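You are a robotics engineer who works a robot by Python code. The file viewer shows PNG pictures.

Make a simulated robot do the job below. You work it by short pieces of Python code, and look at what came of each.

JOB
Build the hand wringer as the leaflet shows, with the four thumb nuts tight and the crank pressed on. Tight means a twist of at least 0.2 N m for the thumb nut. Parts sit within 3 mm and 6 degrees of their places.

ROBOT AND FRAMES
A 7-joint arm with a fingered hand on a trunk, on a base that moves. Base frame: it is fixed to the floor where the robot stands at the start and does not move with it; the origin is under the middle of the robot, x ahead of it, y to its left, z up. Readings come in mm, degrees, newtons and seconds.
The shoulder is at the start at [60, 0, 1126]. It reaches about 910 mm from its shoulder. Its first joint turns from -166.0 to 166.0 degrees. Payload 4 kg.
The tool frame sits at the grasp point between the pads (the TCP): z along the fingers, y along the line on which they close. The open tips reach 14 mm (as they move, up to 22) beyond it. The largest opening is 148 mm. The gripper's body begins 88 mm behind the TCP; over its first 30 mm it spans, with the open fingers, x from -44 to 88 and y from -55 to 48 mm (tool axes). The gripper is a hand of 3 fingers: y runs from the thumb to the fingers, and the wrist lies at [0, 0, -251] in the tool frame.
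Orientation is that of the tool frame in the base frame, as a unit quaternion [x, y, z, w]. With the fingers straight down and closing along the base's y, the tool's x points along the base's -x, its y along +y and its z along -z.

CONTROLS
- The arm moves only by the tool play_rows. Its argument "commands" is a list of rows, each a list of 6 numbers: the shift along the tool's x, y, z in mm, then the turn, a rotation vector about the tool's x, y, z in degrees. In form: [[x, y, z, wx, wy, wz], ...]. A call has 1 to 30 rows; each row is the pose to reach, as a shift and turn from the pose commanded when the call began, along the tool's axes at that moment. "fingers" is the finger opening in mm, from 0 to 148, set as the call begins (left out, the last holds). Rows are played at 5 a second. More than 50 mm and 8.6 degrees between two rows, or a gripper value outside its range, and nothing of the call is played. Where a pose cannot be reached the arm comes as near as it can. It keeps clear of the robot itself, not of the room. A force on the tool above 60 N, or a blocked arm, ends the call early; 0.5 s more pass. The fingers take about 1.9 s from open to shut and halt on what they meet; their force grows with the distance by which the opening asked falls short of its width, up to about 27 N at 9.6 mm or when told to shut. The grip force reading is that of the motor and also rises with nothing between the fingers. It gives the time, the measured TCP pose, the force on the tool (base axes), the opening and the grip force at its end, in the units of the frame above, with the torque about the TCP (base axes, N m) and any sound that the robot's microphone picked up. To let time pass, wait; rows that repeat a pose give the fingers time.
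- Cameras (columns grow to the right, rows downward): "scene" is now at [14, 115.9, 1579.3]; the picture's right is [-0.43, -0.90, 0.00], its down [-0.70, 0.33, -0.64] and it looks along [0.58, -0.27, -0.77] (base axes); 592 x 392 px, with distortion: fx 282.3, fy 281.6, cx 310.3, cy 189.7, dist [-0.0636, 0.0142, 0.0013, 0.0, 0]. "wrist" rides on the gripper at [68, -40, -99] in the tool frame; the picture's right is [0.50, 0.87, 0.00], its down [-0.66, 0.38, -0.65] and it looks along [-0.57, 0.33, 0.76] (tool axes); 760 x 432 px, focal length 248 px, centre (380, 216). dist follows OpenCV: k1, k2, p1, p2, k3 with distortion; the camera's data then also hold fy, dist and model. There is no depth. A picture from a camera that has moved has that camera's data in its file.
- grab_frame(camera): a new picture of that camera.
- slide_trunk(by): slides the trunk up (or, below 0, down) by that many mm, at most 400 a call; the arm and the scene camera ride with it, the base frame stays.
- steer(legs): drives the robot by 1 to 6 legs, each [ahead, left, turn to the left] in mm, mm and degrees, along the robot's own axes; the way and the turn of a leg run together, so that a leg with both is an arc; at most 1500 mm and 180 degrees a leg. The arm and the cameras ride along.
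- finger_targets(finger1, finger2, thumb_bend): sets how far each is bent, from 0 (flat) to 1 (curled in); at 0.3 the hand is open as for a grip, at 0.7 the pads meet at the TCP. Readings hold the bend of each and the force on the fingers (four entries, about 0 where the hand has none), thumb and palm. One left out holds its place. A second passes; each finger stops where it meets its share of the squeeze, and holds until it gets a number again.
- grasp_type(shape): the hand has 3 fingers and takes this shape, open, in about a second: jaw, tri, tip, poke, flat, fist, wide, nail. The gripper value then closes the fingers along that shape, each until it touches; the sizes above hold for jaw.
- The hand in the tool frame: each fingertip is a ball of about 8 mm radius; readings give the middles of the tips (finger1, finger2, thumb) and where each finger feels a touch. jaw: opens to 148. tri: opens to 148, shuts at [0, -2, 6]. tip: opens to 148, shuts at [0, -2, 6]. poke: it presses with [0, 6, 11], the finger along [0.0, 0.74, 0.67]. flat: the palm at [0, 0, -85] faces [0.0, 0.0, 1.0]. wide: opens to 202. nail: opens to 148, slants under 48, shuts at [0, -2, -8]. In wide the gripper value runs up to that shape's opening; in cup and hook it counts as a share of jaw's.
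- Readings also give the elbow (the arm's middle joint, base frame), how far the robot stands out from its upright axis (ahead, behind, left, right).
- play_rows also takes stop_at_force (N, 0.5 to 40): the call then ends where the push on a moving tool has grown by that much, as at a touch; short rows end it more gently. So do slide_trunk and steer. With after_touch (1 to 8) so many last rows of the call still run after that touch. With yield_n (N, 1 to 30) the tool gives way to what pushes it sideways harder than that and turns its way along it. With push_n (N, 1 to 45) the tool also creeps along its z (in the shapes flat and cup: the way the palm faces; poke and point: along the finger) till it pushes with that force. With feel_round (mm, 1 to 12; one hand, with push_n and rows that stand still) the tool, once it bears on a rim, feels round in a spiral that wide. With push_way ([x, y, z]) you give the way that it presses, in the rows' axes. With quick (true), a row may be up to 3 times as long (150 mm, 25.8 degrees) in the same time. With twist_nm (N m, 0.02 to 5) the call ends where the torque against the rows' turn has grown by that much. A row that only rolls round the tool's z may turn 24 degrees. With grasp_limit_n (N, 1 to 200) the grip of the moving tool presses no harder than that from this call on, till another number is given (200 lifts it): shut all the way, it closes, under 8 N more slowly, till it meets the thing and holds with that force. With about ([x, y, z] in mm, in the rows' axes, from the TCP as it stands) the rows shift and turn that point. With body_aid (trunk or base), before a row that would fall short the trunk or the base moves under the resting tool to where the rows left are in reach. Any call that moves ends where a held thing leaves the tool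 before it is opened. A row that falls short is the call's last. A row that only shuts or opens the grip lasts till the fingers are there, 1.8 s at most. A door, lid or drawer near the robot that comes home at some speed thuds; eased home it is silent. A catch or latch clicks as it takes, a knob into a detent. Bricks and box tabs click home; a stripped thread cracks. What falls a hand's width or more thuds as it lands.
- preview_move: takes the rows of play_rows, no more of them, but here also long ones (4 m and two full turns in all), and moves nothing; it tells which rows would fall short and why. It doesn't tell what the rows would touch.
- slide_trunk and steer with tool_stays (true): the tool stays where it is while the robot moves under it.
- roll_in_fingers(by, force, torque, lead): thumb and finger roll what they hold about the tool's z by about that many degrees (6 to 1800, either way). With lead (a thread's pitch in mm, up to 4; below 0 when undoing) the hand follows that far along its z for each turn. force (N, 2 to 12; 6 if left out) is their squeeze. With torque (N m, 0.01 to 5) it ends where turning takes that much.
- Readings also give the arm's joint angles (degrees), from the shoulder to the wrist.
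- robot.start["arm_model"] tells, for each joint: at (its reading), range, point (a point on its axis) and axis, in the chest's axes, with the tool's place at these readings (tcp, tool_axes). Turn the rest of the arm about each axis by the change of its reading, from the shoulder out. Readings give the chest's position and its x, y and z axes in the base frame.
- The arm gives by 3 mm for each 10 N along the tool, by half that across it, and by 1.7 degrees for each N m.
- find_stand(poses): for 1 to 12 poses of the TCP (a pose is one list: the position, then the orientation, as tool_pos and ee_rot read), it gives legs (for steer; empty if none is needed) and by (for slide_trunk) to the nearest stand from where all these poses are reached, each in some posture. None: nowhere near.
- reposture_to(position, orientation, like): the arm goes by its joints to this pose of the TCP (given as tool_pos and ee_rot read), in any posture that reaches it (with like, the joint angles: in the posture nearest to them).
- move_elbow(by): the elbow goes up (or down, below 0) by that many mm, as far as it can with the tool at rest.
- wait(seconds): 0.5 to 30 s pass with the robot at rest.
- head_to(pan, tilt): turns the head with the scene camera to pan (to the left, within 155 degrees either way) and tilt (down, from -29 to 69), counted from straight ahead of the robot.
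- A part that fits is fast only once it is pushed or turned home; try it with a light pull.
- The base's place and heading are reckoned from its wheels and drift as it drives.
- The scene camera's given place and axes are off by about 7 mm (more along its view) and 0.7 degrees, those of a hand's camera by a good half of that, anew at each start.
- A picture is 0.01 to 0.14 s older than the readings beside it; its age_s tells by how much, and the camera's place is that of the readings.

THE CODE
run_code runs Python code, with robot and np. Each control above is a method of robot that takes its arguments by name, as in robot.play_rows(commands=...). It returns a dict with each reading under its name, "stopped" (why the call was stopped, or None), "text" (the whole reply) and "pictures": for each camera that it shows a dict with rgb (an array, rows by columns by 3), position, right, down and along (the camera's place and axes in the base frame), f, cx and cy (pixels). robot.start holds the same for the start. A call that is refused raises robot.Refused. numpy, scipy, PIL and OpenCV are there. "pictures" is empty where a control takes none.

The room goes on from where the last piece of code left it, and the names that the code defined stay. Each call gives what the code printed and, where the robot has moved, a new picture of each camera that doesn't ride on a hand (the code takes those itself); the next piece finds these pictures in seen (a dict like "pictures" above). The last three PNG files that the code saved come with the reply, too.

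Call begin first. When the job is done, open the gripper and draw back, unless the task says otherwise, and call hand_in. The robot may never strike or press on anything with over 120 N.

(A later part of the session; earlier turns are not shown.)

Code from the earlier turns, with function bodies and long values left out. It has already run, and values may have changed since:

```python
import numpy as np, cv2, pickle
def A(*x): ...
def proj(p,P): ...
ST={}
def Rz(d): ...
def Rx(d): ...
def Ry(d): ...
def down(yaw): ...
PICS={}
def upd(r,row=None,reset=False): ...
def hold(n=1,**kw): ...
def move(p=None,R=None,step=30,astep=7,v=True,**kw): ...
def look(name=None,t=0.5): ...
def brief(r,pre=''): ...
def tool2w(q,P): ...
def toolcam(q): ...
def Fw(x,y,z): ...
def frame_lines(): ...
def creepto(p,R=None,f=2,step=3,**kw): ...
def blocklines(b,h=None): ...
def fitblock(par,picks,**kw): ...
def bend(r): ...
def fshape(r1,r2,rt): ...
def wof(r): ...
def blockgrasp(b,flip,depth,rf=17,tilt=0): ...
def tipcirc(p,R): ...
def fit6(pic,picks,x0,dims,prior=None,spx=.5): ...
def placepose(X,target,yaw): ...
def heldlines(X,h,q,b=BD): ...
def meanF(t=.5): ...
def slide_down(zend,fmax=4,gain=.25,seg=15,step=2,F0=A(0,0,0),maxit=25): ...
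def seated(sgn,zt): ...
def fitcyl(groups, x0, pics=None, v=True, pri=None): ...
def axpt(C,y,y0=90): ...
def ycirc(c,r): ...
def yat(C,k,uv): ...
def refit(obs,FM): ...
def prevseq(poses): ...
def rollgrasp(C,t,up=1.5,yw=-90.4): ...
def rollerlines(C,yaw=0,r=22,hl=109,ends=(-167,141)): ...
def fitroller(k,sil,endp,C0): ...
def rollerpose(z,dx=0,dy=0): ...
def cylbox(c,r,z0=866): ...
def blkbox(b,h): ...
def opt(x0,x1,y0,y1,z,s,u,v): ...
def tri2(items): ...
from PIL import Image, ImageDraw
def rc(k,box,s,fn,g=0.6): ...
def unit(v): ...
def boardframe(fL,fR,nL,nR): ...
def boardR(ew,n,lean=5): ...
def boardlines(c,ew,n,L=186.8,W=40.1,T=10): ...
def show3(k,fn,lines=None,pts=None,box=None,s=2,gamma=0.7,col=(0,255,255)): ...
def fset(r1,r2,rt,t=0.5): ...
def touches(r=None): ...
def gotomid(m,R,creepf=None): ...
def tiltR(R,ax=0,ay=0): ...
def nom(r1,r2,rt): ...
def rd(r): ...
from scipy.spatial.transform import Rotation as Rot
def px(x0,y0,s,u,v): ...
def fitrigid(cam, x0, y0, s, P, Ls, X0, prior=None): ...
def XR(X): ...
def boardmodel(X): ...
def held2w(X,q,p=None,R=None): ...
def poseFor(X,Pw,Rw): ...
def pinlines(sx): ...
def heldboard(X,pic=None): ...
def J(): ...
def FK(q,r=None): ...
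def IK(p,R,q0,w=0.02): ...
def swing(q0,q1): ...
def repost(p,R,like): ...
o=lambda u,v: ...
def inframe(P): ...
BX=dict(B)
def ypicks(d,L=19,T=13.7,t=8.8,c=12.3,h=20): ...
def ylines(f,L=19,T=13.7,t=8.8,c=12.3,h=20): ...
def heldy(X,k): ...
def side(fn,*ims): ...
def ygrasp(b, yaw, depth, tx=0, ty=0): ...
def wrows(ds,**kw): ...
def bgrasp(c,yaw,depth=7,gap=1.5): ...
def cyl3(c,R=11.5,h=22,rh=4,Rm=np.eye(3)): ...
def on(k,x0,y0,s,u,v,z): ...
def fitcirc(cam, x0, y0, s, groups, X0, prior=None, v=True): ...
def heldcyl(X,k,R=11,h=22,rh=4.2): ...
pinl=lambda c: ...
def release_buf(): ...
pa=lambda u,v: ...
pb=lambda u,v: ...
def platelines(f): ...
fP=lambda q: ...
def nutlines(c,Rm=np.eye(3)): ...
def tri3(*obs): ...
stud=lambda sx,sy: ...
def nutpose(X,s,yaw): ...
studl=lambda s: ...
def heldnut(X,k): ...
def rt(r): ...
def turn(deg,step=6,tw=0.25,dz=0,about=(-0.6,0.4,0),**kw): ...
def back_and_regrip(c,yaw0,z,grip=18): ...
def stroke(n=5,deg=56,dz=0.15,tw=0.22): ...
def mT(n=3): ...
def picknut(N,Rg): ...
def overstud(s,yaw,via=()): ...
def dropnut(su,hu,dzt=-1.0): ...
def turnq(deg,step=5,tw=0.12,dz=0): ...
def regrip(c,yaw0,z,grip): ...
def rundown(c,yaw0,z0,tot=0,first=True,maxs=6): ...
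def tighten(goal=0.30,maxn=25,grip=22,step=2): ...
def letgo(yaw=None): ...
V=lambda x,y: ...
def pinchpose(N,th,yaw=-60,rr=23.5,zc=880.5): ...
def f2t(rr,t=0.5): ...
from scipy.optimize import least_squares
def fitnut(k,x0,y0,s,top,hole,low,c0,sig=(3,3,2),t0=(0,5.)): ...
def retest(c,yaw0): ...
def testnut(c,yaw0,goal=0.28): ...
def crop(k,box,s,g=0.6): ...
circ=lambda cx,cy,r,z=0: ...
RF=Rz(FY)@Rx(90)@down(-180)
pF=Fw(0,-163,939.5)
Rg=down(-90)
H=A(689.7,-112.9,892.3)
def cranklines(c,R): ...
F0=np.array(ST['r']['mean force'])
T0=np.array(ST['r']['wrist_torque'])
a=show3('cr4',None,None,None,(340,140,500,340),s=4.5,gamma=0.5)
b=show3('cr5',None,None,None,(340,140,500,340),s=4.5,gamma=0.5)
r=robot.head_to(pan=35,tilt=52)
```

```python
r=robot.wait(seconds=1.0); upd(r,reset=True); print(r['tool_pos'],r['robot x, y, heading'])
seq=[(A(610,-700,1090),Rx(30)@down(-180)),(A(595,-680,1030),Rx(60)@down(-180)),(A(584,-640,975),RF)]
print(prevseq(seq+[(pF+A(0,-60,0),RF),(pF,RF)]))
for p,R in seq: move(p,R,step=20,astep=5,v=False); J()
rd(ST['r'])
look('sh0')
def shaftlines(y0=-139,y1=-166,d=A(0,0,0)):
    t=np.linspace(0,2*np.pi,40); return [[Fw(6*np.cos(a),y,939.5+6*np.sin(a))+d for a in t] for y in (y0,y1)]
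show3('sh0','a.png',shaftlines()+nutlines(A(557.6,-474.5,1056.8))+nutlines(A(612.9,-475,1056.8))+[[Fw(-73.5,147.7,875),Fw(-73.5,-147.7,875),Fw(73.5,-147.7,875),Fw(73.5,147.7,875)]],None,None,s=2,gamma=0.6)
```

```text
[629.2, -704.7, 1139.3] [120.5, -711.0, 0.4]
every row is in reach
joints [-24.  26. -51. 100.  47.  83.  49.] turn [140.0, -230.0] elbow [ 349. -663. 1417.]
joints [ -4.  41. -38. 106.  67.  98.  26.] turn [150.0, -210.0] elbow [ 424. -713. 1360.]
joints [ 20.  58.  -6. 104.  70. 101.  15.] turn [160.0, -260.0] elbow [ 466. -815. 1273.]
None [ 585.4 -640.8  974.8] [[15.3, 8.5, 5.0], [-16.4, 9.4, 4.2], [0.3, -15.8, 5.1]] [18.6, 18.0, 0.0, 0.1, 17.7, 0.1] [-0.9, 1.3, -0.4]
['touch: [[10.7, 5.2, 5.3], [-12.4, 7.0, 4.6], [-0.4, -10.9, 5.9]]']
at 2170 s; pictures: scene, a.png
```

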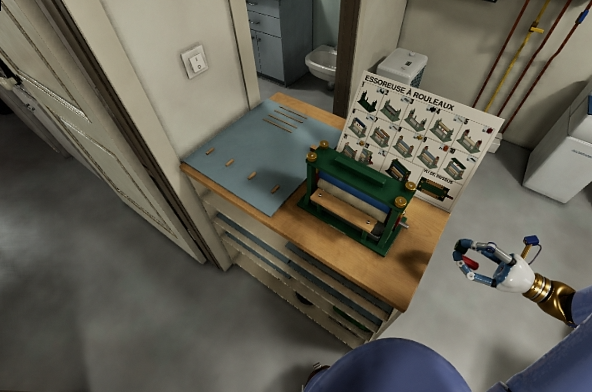

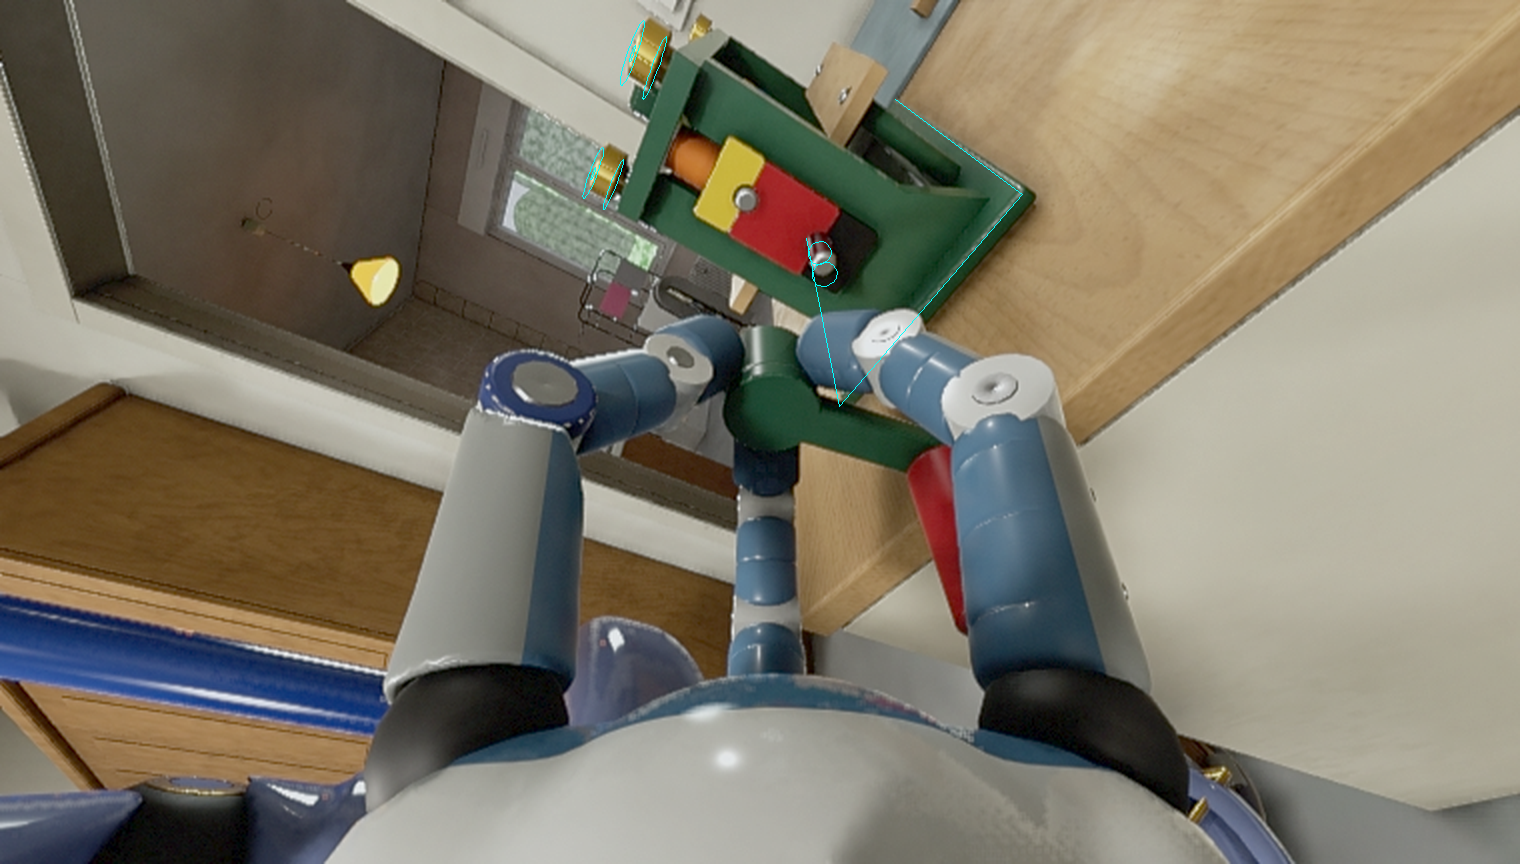

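```python
move(A(490,-600,975),RF,step=20,v=False); look('sh1'); J()
move(A(584,-585,950),RF,step=20,v=False); look('sh2'); J()
show3('sh1','a.png',None,None,(200,0,560,220),s=4,gamma=0.6)
show3('sh2','b.png',None,None,(220,0,580,220),s=4,gamma=0.6)
show3('sh0','c.png',None,None,(280,0,540,180),s=5.5,gamma=0.6)
```

```text
joints [ 20.  53.  -6. 125.  68.  95.  -0.] turn None elbow [ 454. -808. 1294.]
joints [ 17.  61.  -1. 107.  74.  95.  12.] turn None elbow [ 477. -796. 1261.]
at 2174 s; pictures: scene, a.png, b.png, c.png
```

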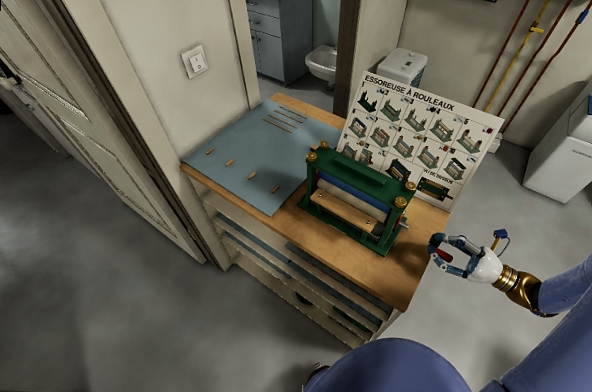

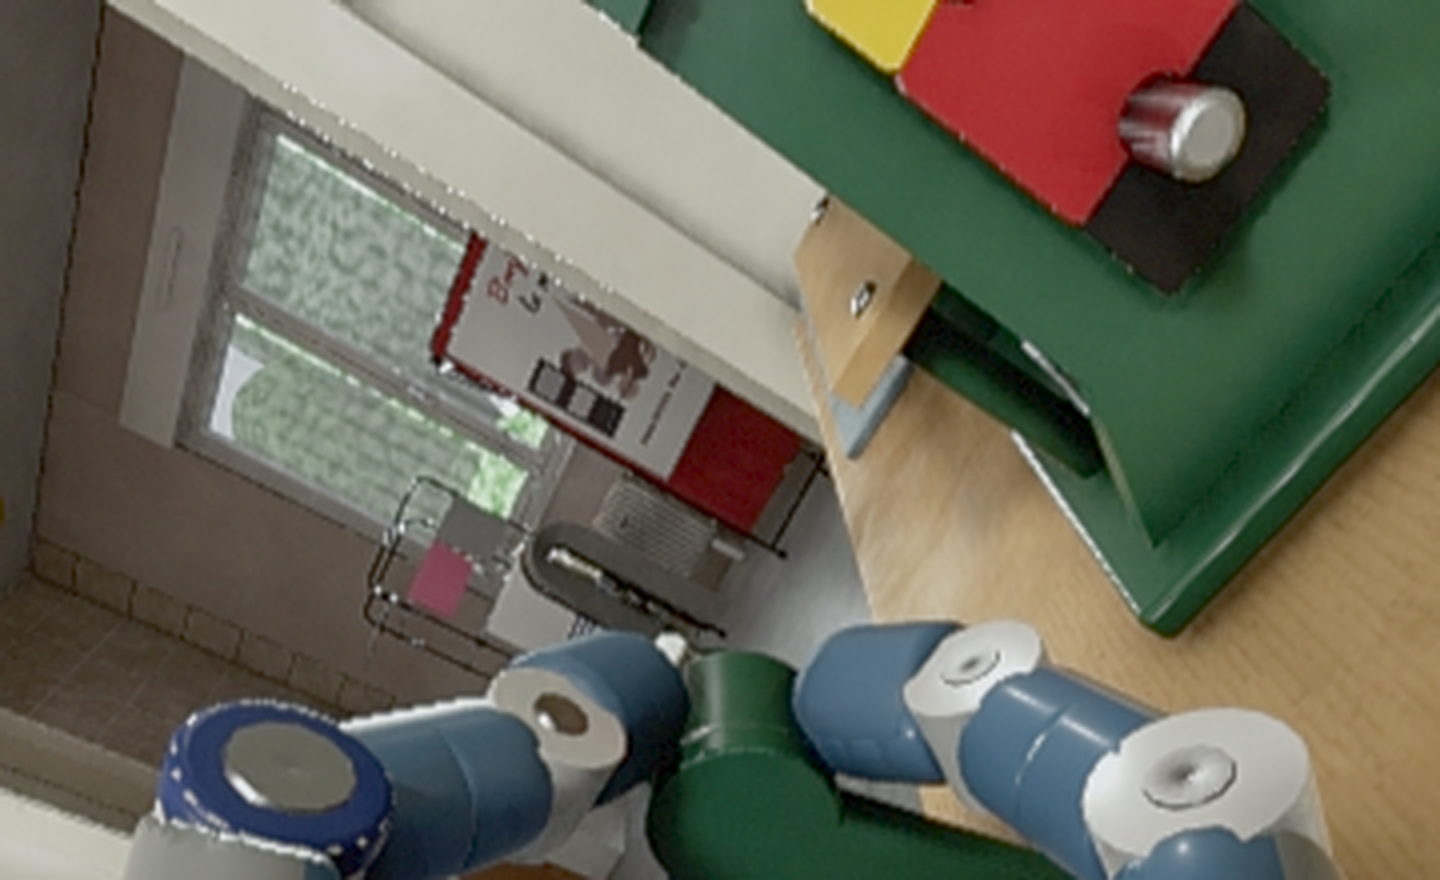

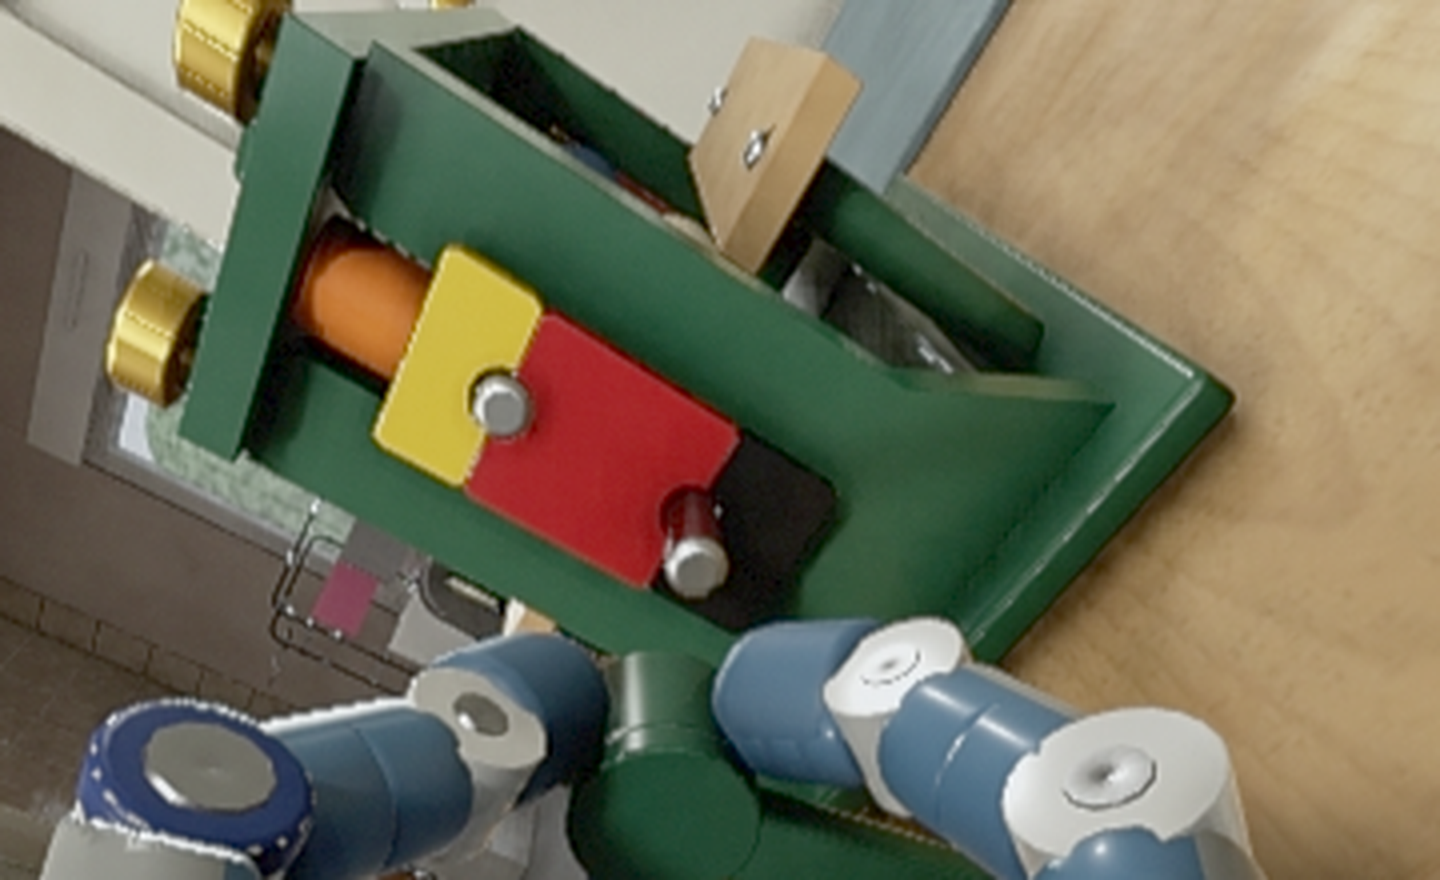

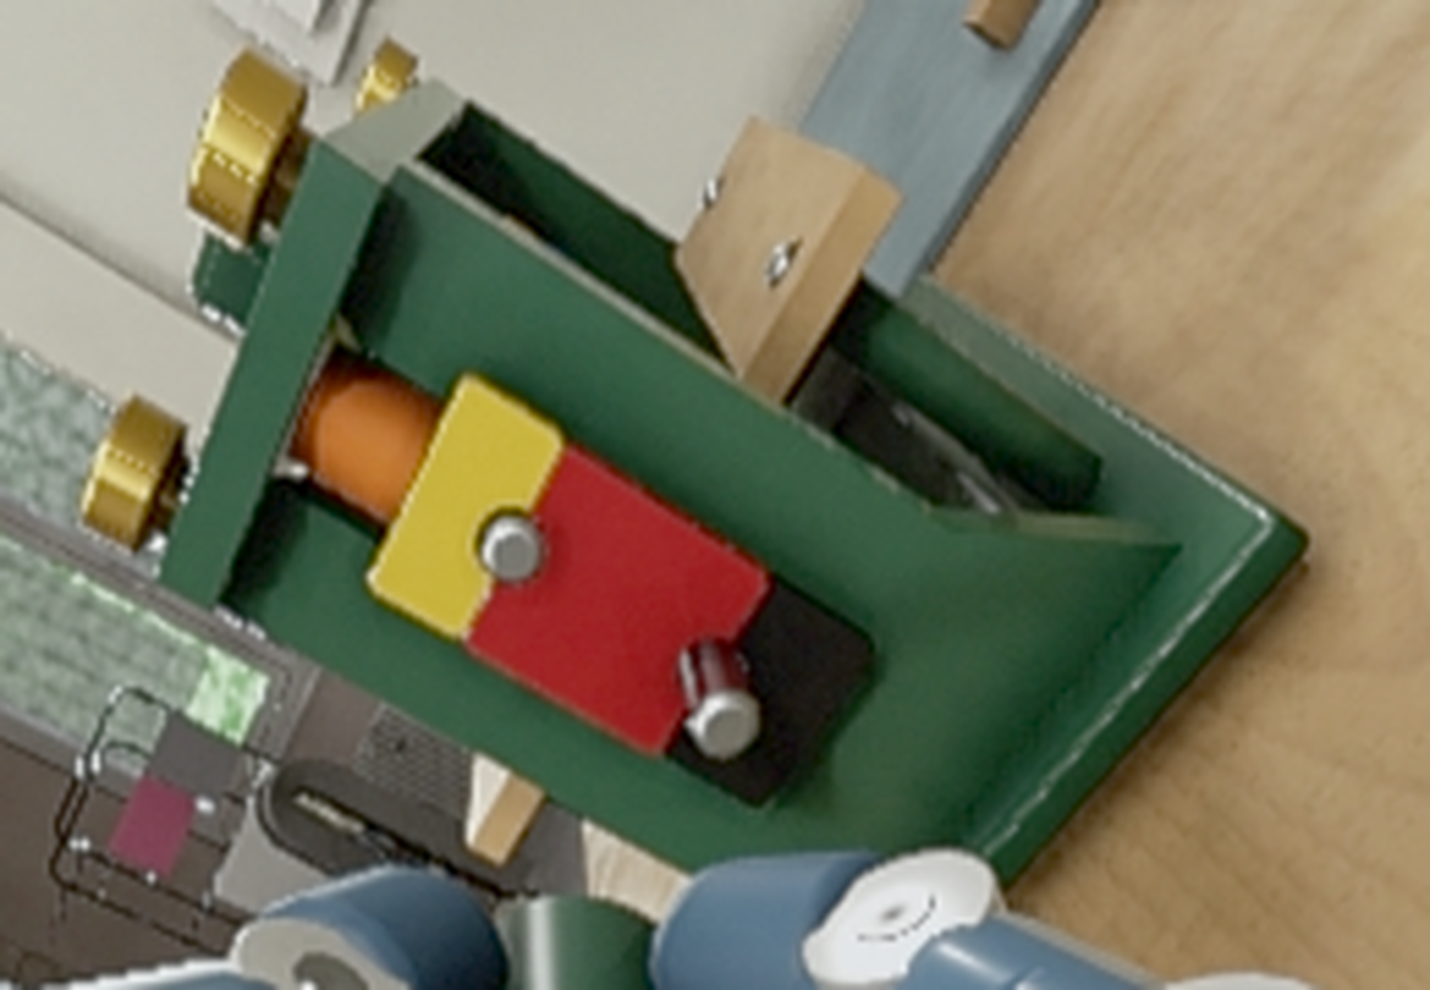

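```python
SE=tri3(('sh1',200,0,4,1208,135),('sh2',220,0,4,697,568),('sh0',280,0,5.5,724,724))
BE=tri3(('sh2',220,0,4,503,407),('sh0',280,0,5.5,513,548))
obs=[('sh2',220,0,4,288,14,(37.85,-139.4,1041)),('sh2',220,0,4,182,436,(-37.85,-139.4,1041)),('sh2',220,0,4,1202,372,(73.5,-147.7,875)),('sh2',220,0,4,900,176,(73.5,147.7,875)),
('sh0',280,0,5.5,317,141,(37.85,-139.4,1041)),('sh0',280,0,5.5,161,582,(-37.85,-139.4,1041)),('sh0',280,0,5.5,432,80,(37.85,139.4,1041)),('sh0',280,0,5.5,1274,515,(73.5,-147.7,875)),('sh0',280,0,5.5,922,275,(73.5,147.7,875)),
('sh1',200,0,4,1143,620,(-73.5,-147.7,875)),('sh1',200,0,4,1012,432,(-73.5,147.7,875))]
def F2(X,q): return A(X[0],X[1],X[2]+940)+Rz(X[3])@Rx(X[4])@Ry(X[5])@(np.array(q,float)-A(0,0,940))
def res(X): return np.concatenate([np.array(proj(PICS[k],F2(X,q)))-px(x0,y0,s,u,v) for k,x0,y0,s,u,v,q in obs]+[X[4:]*1.0])
so=least_squares(res,[587,-349,0,-1,0,0]); XF=so.x; print(XF,so.fun)
Rf=Rz(XF[3])@Rx(XF[4])@Ry(XF[5]); print('shaft end in frame',Rf.T@(SE-F2(XF,(0,0,940)))+A(0,0,940),'blue',Rf.T@(BE-F2(XF,(0,0,940)))+A(0,0,940))
show3('sh2','a.png',None,None,(345,150,505,330),s=7,gamma=0.5)
```

```text
[ 585.73 -505.52  940.09] [0.34, 0.07, 0.31]
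[ 587.46 -483.65  985.45] [0.17, 0.17]
[ 586.24 -344.38   -6.4     0.23   -2.63   -0.93] [ -0.54   0.76  -0.18   0.48   0.63  -1.15   3.61   5.67  -1.14   0.18  -1.1    0.57   4.84   7.13  -0.06  -1.77   3.62   5.06   2.52   1.73 -12.95 -20.78  -2.63  -0.93]
shaft end in frame [  -1.16 -161.27  939.1 ] blue [   1.41 -141.51  985.38]
at 2174 s; pictures: a.png
```

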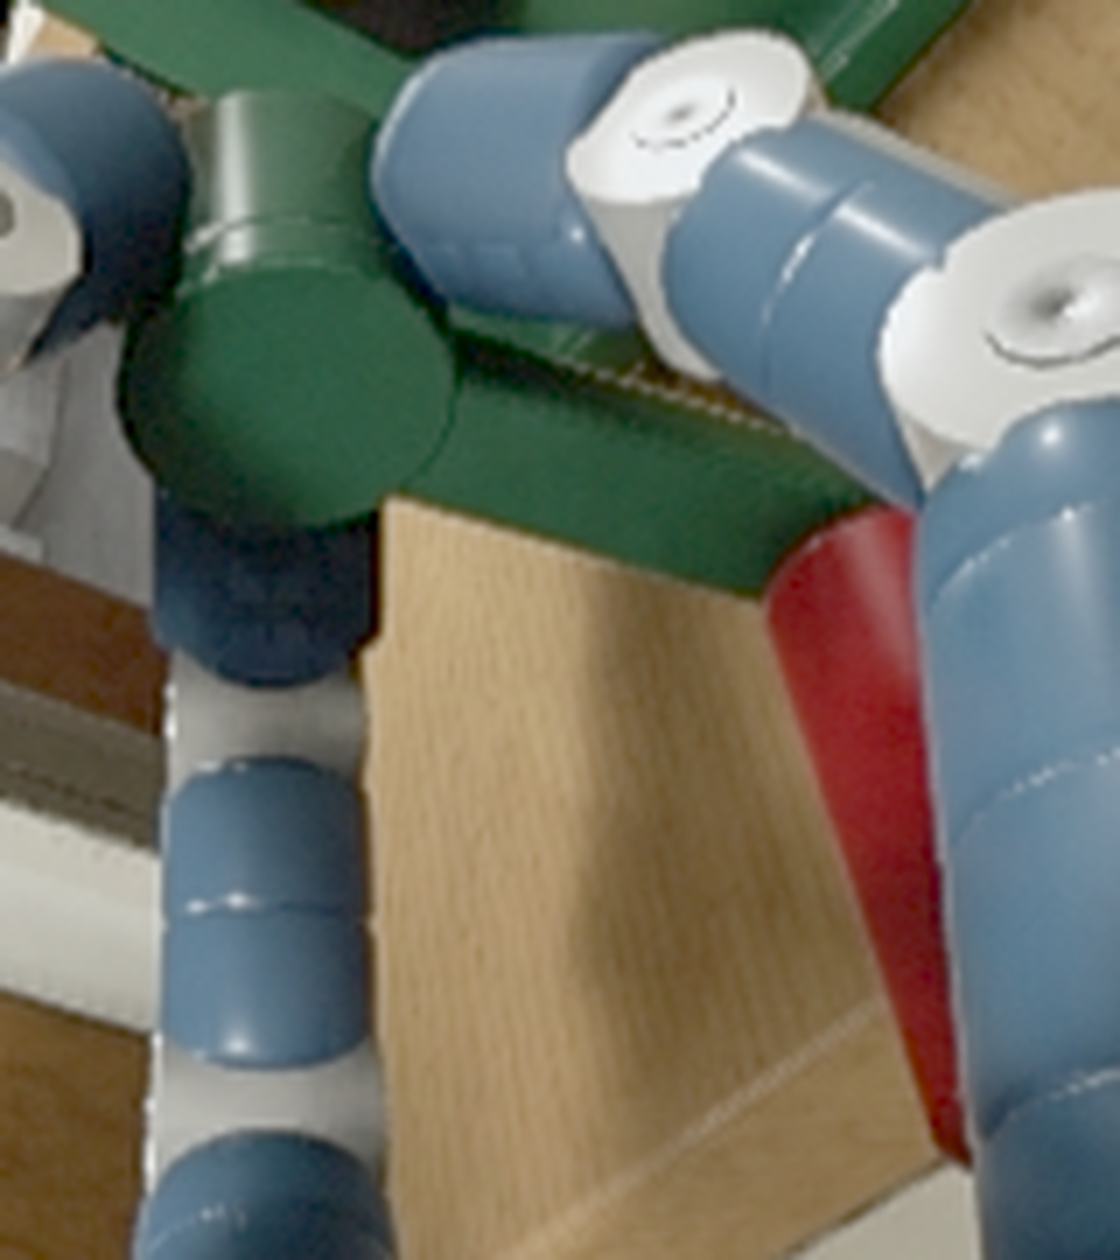

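```python
obs=obs[:-1]
so=least_squares(res,[587,-349,0,-1,0,0]); XF=so.x; print(XF,so.fun)
Rf=Rz(XF[3])@Rx(XF[4])@Ry(XF[5]); print('shaft end in frame',Rf.T@(SE-F2(XF,(0,0,940)))+A(0,0,940),'blue',Rf.T@(BE-F2(XF,(0,0,940)))+A(0,0,940))
print(PICS['sh2'].keys())
for k in ('cr4','cr5','sh0','sh1','sh2'):
    p=PICS[k]; print(k,p['ap'],[ (kk,np.round(v,3).tolist()) for kk,v in p.items() if kk in('aR','R')])
```

```text
[ 588.15 -342.75   -1.46   -0.55   -0.22   -0.26] [ 0.58 -0.14 -0.3   0.24 -0.12  0.38 -0.4  -0.28  0.31 -0.24 -0.81  0.35  0.65  0.1  -0.52 -0.56  0.07 -0.18  0.4   0.14 -0.22 -0.26]
shaft end in frame [  -0.86 -162.79  940.94] blue [   0.87 -141.08  986.37]
dict_keys(['position', 'right', 'down', 'along', 'f', 'cx', 'cy', 'age_s', 'rgb', 'tp', 'tR', 'tips', 'rawtp', 'mp', 'ap', 'aR'])
cr4 [ 689.65 -113.29  887.42] [('aR', [[0.001, 1.0, -0.0], [1.0, -0.001, -0.0], [-0.0, -0.0, -1.0]])]
cr5 [ 689.28 -113.6   924.41] [('aR', [[-0.001, 1.0, -0.0], [1.0, 0.001, 0.0], [0.0, -0.0, -1.0]])]
sh0 [ 584.58 -640.15  974.76] [('aR', [[1.0, -0.001, 0.022], [-0.022, -0.001, 1.0], [-0.001, -1.0, -0.001]])]
sh1 [ 489.6  -601.03  975.84] [('aR', [[1.0, -0.0, 0.018], [-0.018, 0.001, 1.0], [-0.0, -1.0, 0.001]])]
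sh2 [ 583.55 -584.27  949.66] [('aR', [[1.0, -0.0, 0.017], [-0.017, 0.001, 1.0], [-0.0, -1.0, 0.001]])]
at 2174 s; pictures: none, as the robot has not moved
```

```python
RC0=np.array([[0,1,0],[1,0,0],[0,0,-1.]]).T   # crank x->tool y, crank y->tool x, crank z->-tool z
def crankpose(X,k=None,p=None,R=None):
    if k: p,R=PICS[k]['ap'],PICS[k]['aR']
    return p+R@np.array(X[:3]), R@Rot.from_rotvec(np.radians(X[3:6])).as_matrix()@RC0
tt=np.linspace(0,2*np.pi,181)
def pj(p,P):
    d=np.asarray(P)-p['position']; z=d@p['along']; return np.stack([p['cx']+p['f']*(d@p['right'])/z,p['cy']+p['f']*(d@p['down'])/z],-1)
def dpoly(C,u):
    a=C[:-1]; b=C[1:]; ab=b-a; t=np.clip(((u-a)*ab).sum(1)/((ab*ab).sum(1)+1e-12),0,1); return np.linalg.norm(a+ab*t[:,None]-u,axis=1).min()
def crankcurves(k,X,Sh):
    c,R=crankpose(X,k); p=PICS[k]; rb,rh,hl,aw,L,rr,HL=Sh
    circ=lambda x,z,r: c+np.stack([x+r*np.cos(tt),r*np.sin(tt),z+0*tt],1)@R.T
    cam=R.T@(p['position']-c); d=cam[:2]-A(L,0); D=np.linalg.norm(d); a0=np.arctan2(d[1],d[0]); a=a0-np.arccos(rr/D)
    seg=lambda P,Q:c+np.array([P,Q],float)@R.T
    return dict(face=circ(0,0,rb),open=circ(0,-hl,rh),arm=seg((5,-aw,0),(60,-aw,0)),hsil=seg((L+rr*np.cos(a),rr*np.sin(a),-3),(L+rr*np.cos(a),rr*np.sin(a),55)) if False else seg(*[(L+rr*np.cos(a0+np.arccos(rr/D)*SG),rr*np.sin(a0+np.arccos(rr/D)*SG),z) for z in (-3,55)]),hbase=circ(L,0,rr),htop=circ(L,HL,rr))
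def cres(k,x0,y0,s,F,X,Sh):
    C=crankcurves(k,X,Sh); return [dpoly(pj(PICS[k],C[n]),np.array(px(x0,y0,s,u,v))) for n in F for u,v in F[n]]
F5=dict(face=[(833,315),(860,258),(935,226),(1005,245),(1043,300),(935,392),(870,372)],open=[(868,138),(895,118),(935,112),(975,120),(997,138)],arm=[(992,372),(1100,412),(1213,453)],hsil=[(1217,465),(1265,635),(1311,795)],hbase=[(1216,455),(1240,425),(1275,408),(1310,403)],htop=[(1312,797)])
F5={n:[(u-720,v) for u,v in F5[n]] for n in F5}
Fs=dict(face=[(120,385),(150,318),(205,280),(280,264),(360,275),(425,318),(457,385),(440,455),(395,497),(300,528),(160,475)],open=[(222,97),(270,90),(320,93),(360,108)],arm=[(395,497),(580,548),(760,598)],hsil=[(768,610),(850,880),(935,1135)],hbase=[(765,595),(800,550),(850,517),(895,505)],htop=[(935,1140)])
Sh0=A(12.5,12.3,24.5,7,55,10,46)
print(np.abs(pj(PICS['cr5'],H)-np.array(proj(PICS['cr5'],H))).max())
for SG in (1,-1):
    def rr_(Y):
        X5=Y[:6]; Xs=Y[6:12]; Sh=Y[12:]
        return np.r_[cres('cr5',340,140,4.5,F5,X5,Sh),cres('sh2',345,150,7,Fs,Xs,Sh),X5[3:5]*0.7,(X5[2]+5.0)*1.0,(Xs[2]-X5[2])*0.3,(Sh-Sh0)/A(1,1,1,1,2,1,2)*0.4]
    so=least_squares(rr_,np.r_[0,3,-5,0,0,0,0,2,-5,0,0,0,Sh0]); print(SG,so.cost,so.x)
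    if SG==1 or so.cost<best[0]: best=(so.cost,so.x.copy(),SG)
_,Y,SG=best; XC=Y[6:12]; ShC=Y[12:]; print(np.round(rr_(Y),1))
show3('sh2','a.png',[list(v) for v in crankcurves('sh2',XC,ShC).values()],None,(345,150,505,330),s=6,gamma=0.5)
```

```text
0.0
1 3.058352407032535 [-2.23  4.06 -5.01  0.47  0.04 -2.9  -0.66  1.65 -6.24  0.03 -0.63 -8.31 12.63 12.28 25.85  5.07 53.49  9.61 45.99]
-1 78.40205104865456 [ -1.97   3.91  -5.09   0.63  -0.04  -7.86  -0.24   1.48  -6.62   1.15  -1.13 -12.74  12.56  12.2   25.61   7.6   43.27  -5.69  50.6 ]
[ 0.2  0.4  0.4  0.   0.2  0.3  0.2  0.2  0.5  0.2  0.2  0.7  0.2  0.1  0.6  0.1  0.   0.   0.4  0.1  0.2  0.2  0.   0.1  0.3  0.2  0.   0.   0.2  0.1  0.3  0.2  0.2  0.8  0.5  0.2  0.1  0.1  0.8
  0.   0.6  0.2  0.3  0.2  0.5  0.4  0.1  0.   0.   0.3  0.  -0.  -0.4  0.1 -0.   0.5 -0.8 -0.3 -0.2 -0. ]
at 2174 s; pictures: a.png
```

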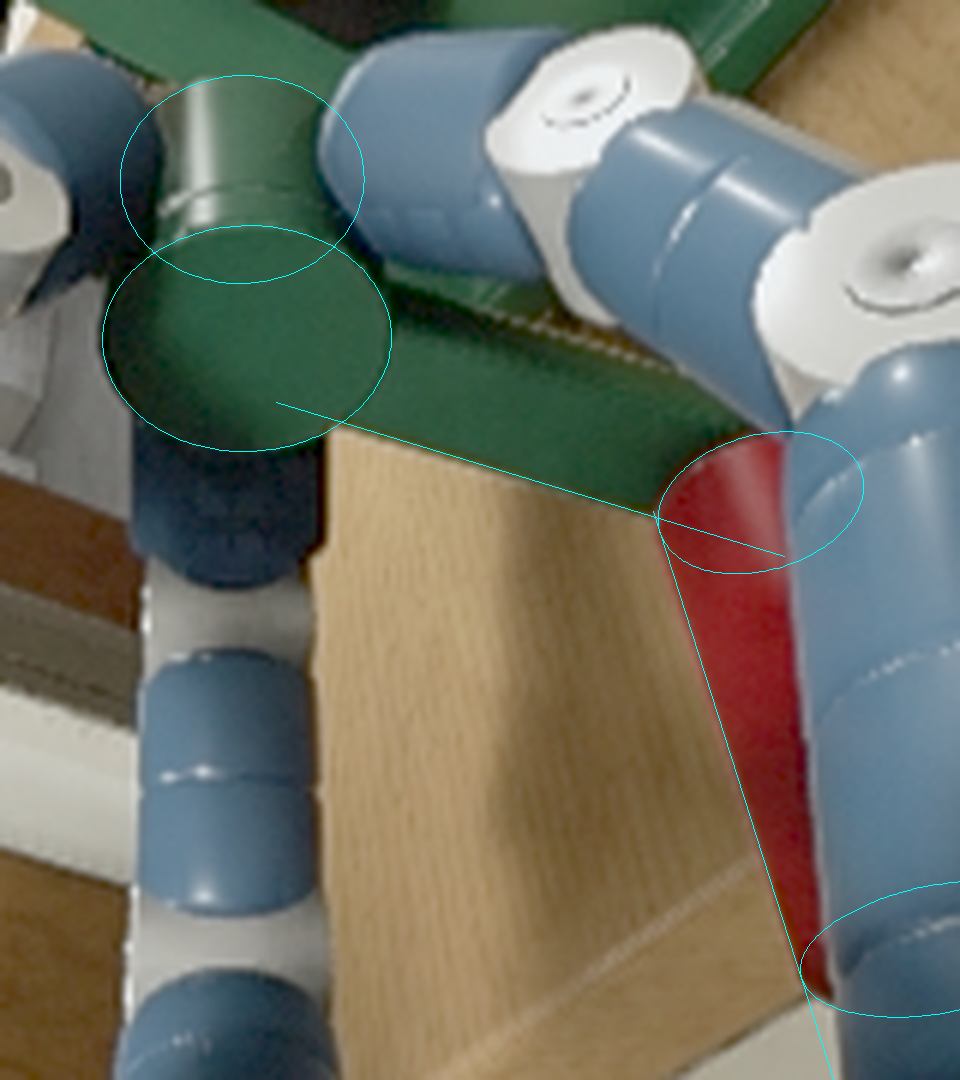

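```python
FY2=-0.6
RCw=Rz(FY2)@np.array([[0,0,-1],[1,0,0],[0,-1,0.]]).T; ax=Rz(FY2)@A(0,1,0)
def toolfor(X,gap,SEp=None):
    SEp=SE if SEp is None else SEp
    Rt=RCw@(Rot.from_rotvec(np.radians(X[3:6])).as_matrix()@RC0).T
    c=SEp-ax*(gap+ShC[2]); return c-Rt@np.array(X[:3]),Rt
pT,RT=toolfor(XC,35); print(pT,RT,ST['p'])
move(pT,RT,step=8,astep=2,v=False); J(); rd(ST['r'])
look('sh3',1.0); print(PICS['sh3']['ap']-pT)
def shl(SEp=None):
    SEp=SE if SEp is None else SEp
    return [[SEp+ax*y+Rz(FY2)@A(r*np.cos(a),0,r*np.sin(a)) for a in tt[::5]] for y,r in ((0,4.6),(1.4,6),(24,6))]
show3('sh3','a.png',shl()+[list(v) for v in crankcurves('sh3',XC,ShC).values()],None,(335,110,495,250),s=8,gamma=0.5)
```

```text
[ 586.11 -560.14  941.62] [[ 0.99 -0.14  0.02]
 [-0.02  0.    1.  ]
 [-0.14 -0.99 -0.  ]] [ 583.55 -584.27  949.66]
joints [ 14.  62.  -1. 107.  78.  93.  19.] turn [150.0, -270.0] elbow [ 487. -782. 1255.]
None [ 585.5 -559.5  941.5] [[15.3, 8.5, 5.0], [-16.4, 9.4, 4.2], [0.3, -15.8, 5.1]] [18.5, 17.9, 0.0, 0.0, 17.7, 0.0] [-0.7, 0.2, 0.3]
['touch: [[12.3, 6.4, 4.6], [-12.3, 7.5, 5.1], [-0.8, -11.0, 5.5]]']
[-0.49  0.2  -0.17]
at 2176 s; pictures: scene, a.png
```

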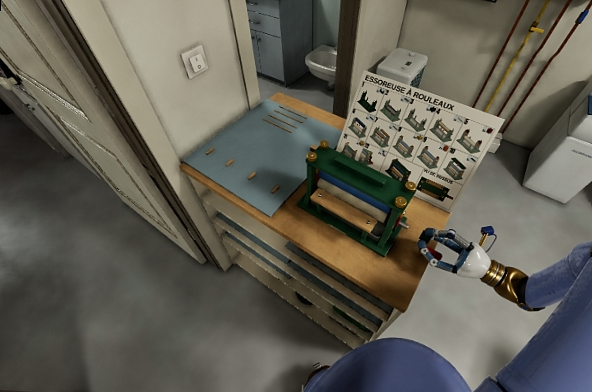

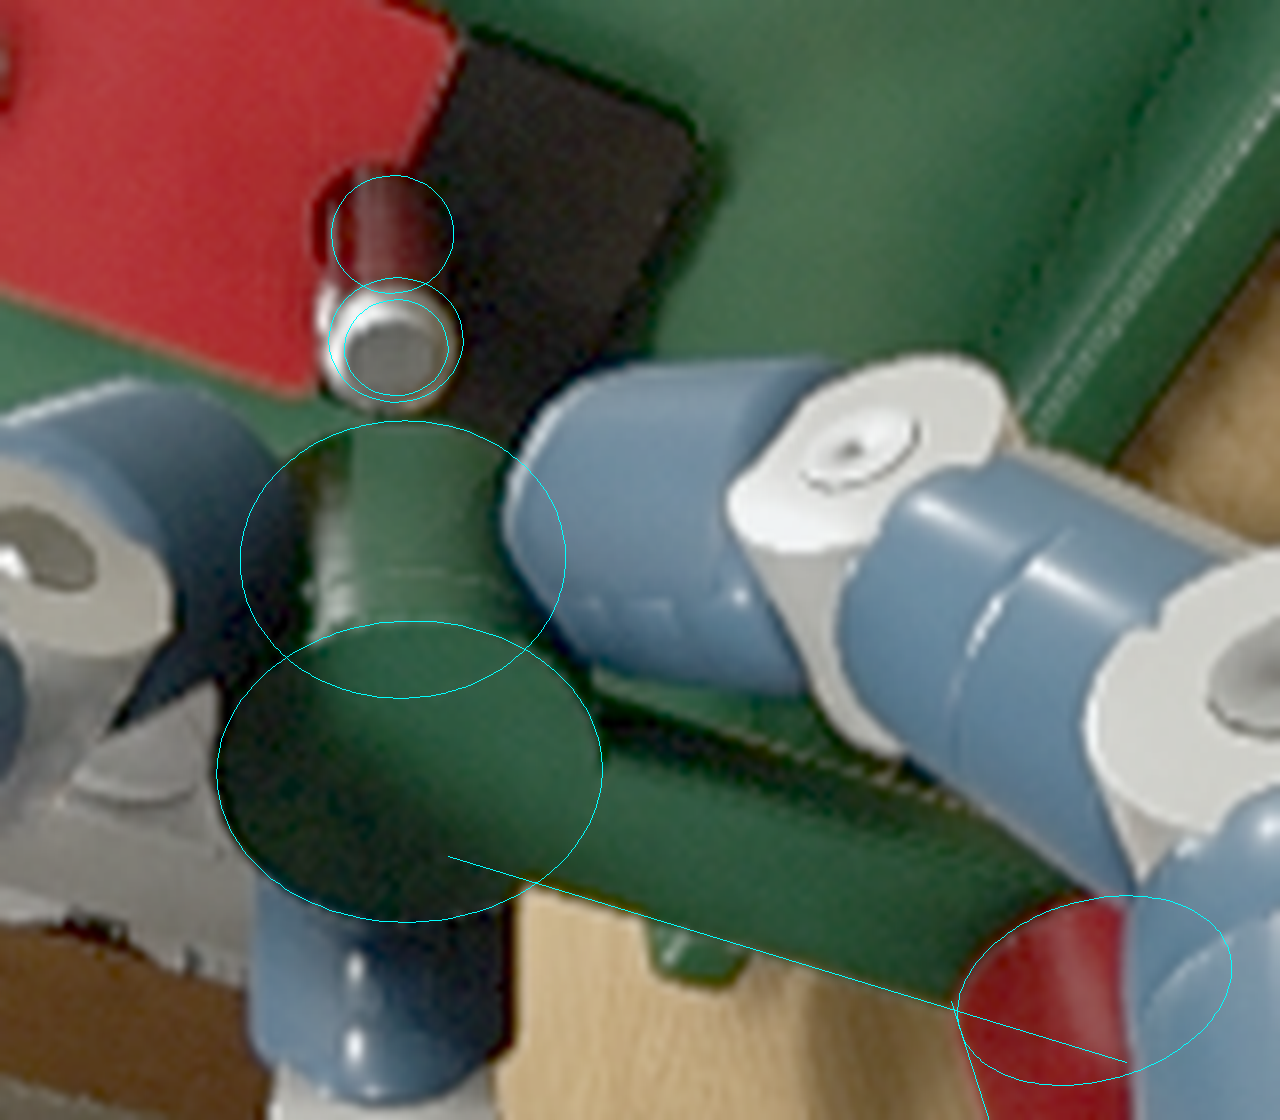

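```python
SE2=tri3(('sh1',200,0,4,1208,135),('sh2',220,0,4,697,568),('sh0',280,0,5.5,724,724),('sh3',335,110,8,393,357))
p=PICS['sh3']; u=px(335,110,8,393,357); d=p['along']+p['right']*(u[0]-p['cx'])/p['f']+p['down']*(u[1]-p['cy'])/p['f']; d=unit(d)
SE3=p['position']+d*((SE2-p['position'])@d); print(SE,SE2,SE3); SE=(SE2+2*SE3)/3
def gapnow(): 
    c,R=crankpose(XC,None,np.array(ST['r']['tool_pos']),Rot.from_quat(ST['r']['ee_rot']).as_matrix()); o=c-R[:,2]*ShC[2]; return Rz(FY2).T@(o-SE)
pT,RT=toolfor(XC,5); move(pT,RT,step=6,v=False); r=robot.wait(seconds=0.8); upd(r); print(gapnow(),r['mean force'])
r=robot.play_rows(commands=[[0,0,0,0,0,0]]*2,grasp_limit_n=24); upd(r)
wrows([tuple(ax*0.8*i) for i in range(1,31)],stop_at_force=4); rt(ST['r']); print(gapnow())
r=robot.wait(seconds=0.8); upd(r); print(gapnow(),r['mean force'],r['wrist_torque'],r['fingertips'])
look('sh4'); show3('sh4','a.png',shl()+[list(v) for v in crankcurves('sh4',XC,ShC).values()],None,(335,110,495,250),s=8,gamma=0.5)
```

```text
[ 585.71 -506.32  940.31] [0.29, 0.34, 0.39, 0.44]
[ 585.73 -505.52  940.09] [ 585.71 -506.32  940.31] [ 585.32 -506.51  940.25]
[-0.72 -5.14 -0.04] [-0.21, -0.05, -0.8]
None [ 587.2 -508.3  942.9] yaw 89.9 F [-0.2, -1.9, -3.9] T [-0.05, -0.01, -0.01] [23.9, 23.5, 0.0, 0.0, 21.0] [150.0, -190.0] []
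[ 0.84 17.78  1.06]
[ 0.84 17.88  1.16] [-0.35, -1.58, -3.55] [-0.03, -0.02, 0.03] [[15.3, 8.5, 5.0], [-16.4, 9.4, 4.2], [0.3, -15.8, 5.1]]
at 2187 s; pictures: scene, a.png
```

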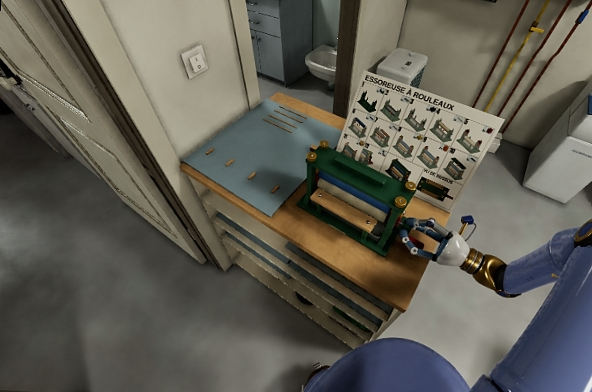

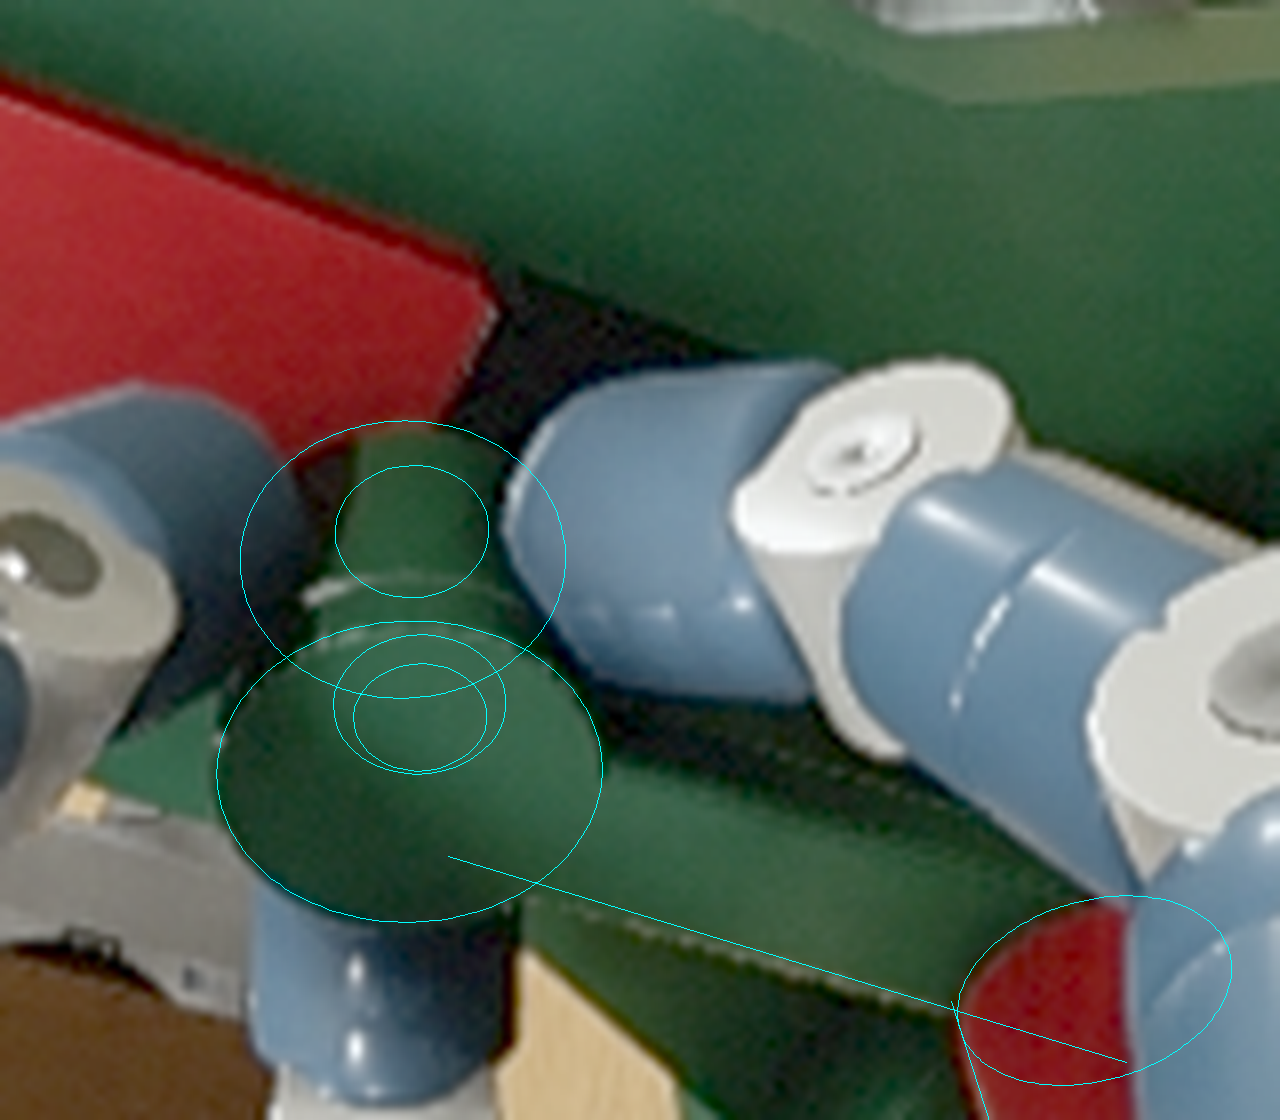

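```python
wrows([(0,0,-0.6)]*2)
def pushlog(n,step,fmax):
    for i in range(n):
        r=wrows([tuple(ax*step)]*4); r=ST['r']; F=r.get('mean force',r['contact_force'])
        print(i,np.round(gapnow(),1),'cmd',round(float((ST['p']-pT)@ax),1),F,r['wrist_torque'],r['stopped'],[l for l in r['text'].split('\n') if 'sound' in l or 'click' in l or 'crack' in l or 'hear' in l],[t[2] for t in r['fingertips']])
        if -F[1]>fmax or r['stopped']: break
pushlog(8,0.8,8)
```

```text
0 [ 1.  20.8 -0.7] cmd 25.3 [-0.1, -0.01, -0.84] [0.02, -0.01, 0.0] None [] [5.0, 5.3, 5.1]
1 [ 1.  20.8 -0.7] cmd 26.1 [-0.07, -0.29, -0.94] [0.0, 0.0, 0.03] None [] [5.0, 5.3, 5.1]
2 [ 1.2 21.2  0.8] cmd 26.7 [-0.22, -0.1, -0.72] [-0.01, 0.0, -0.04] None [] [5.0, 5.3, 5.1]
3 [ 0.9 21.5  0.6] cmd 27.3 [0.52, -1.25, -0.09] [0.03, -0.03, 0.03] None [] [5.0, 5.3, 5.1]
4 [ 0.8 21.5  0.6] cmd 28.1 [0.1, -1.51, -0.31] [-0.02, 0.02, -0.02] None [] [5.0, 5.3, 5.1]
5 [ 1.1 21.3  0.6] cmd 28.9 [-0.67, -3.3, -2.82] [-0.03, 0.04, 0.01] None ['heard: snap'] [5.0, 5.3, 5.1]
6 [ 1.  21.5  0.4] cmd 29.7 [-0.09, -4.61, -0.03] [-0.01, -0.02, 0.0] None [] [5.0, 5.3, 5.1]
7 [ 1.  21.5  0.4] cmd 30.5 [-0.04, -4.36, 0.08] [0.02, 0.02, 0.01] None [] [5.0, 5.3, 5.1]
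at 2198 s; pictures: scene
```

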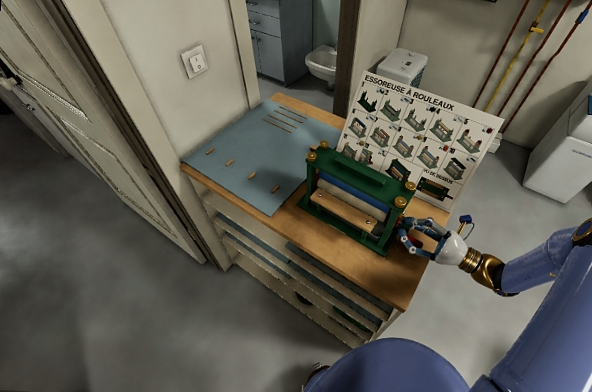

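```python
pushlog(5,0.8,8)
print('pull')
for i in range(14):
    wrows([tuple(-ax*1.0)]*4); r=ST['r']; F=r.get('mean force',r['contact_force'])
    print(i,np.round(gapnow(),1),'cmd',round(float((ST['p']-pT)@ax),1),F,r['stopped'],[l for l in r['text'].split('\n') if 'hear' in l],[t[2] for t in r['fingertips']])
    if F[1]>4 or r['stopped']: break
```

```text
0 [ 2.4 22.7 -0. ] cmd 31.3 [-0.84, -6.41, -1.59] [-0.02, 0.02, -0.03] None [] [5.0, 4.3, 5.7]
1 [ 2.3 22.9 -0.2] cmd 32.1 [-0.14, -9.18, 1.16] [0.0, -0.01, 0.01] None [] [5.0, 5.1, 5.8]
pull
0 [ 2.5 22.7 -0.2] cmd 31.1 [-1.59, -7.0, 0.85] None [] [5.0, 5.1, 5.8]
1 [ 2.4 22.6 -0.2] cmd 30.1 [-0.2, -5.32, 0.81] None [] [5.0, 5.1, 5.8]
2 [ 2.3 22.4 -0.3] cmd 29.1 [0.96, -2.75, 0.5] None [] [5.0, 5.1, 5.8]
3 [ 2.3 22.4 -0.3] cmd 28.1 [1.16, -2.77, 0.16] None [] [5.0, 5.1, 5.8]
4 [ 2.2 22.2 -0.3] cmd 27.1 [-0.01, -1.3, 0.34] None [] [5.0, 5.1, 5.8]
5 [ 0.6 22.2 -0.2] cmd 26.1 [0.73, 2.26, 1.47] None [] [5.0, 5.1, 5.8]
6 [ 0.6 22.1 -0.2] cmd 25.1 [0.88, 3.05, 1.5] None [] [5.0, 5.1, 5.8]
7 [ 0.4 21.7 -0.2] cmd 24.1 [1.48, 5.23, 1.36] None [] [5.0, 5.1, 5.8]
at 2211 s; pictures: scene
```

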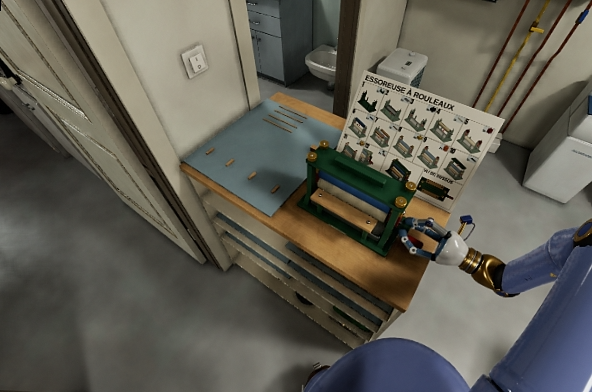

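```python
wrows([tuple(ax*2.6)]*4); print(ST['r'].get('mean force'))
r=robot.play_rows(commands=[[0,0,0,0,0,0]]*6,fingers=48); upd(r); rd(r)
assert max(r['finger forces'])<1
wrows([tuple(-ax*4*i) for i in range(1,24)],stop_at_force=2.5); rd(ST['r'])
r=robot.wait(seconds=1.5); upd(r)
look('e0'); show3('e0','a.png',None,None,None,s=2,gamma=0.6)
```

```text
[0.33, 1.19, 1.52]
None [ 586.9 -504.4  941.3] [[26.8, 16.1, 5.6], [-27.3, 15.6, 5.5], [0.3, -32.0, 5.9]] [0.0, 0.0, 0.0, 0.1, 0.0, 0.1] [0.3, 0.0, -0.6]
[]
None [ 586.2 -597.7  941.1] [[26.8, 16.1, 5.6], [-27.3, 15.6, 5.5], [0.3, -32.0, 5.9]] [0.0, 0.0, 0.1, 0.0, 0.0, 0.0] [-0.8, 0.0, 0.4]
[]
at 2222 s; pictures: scene, a.png
```

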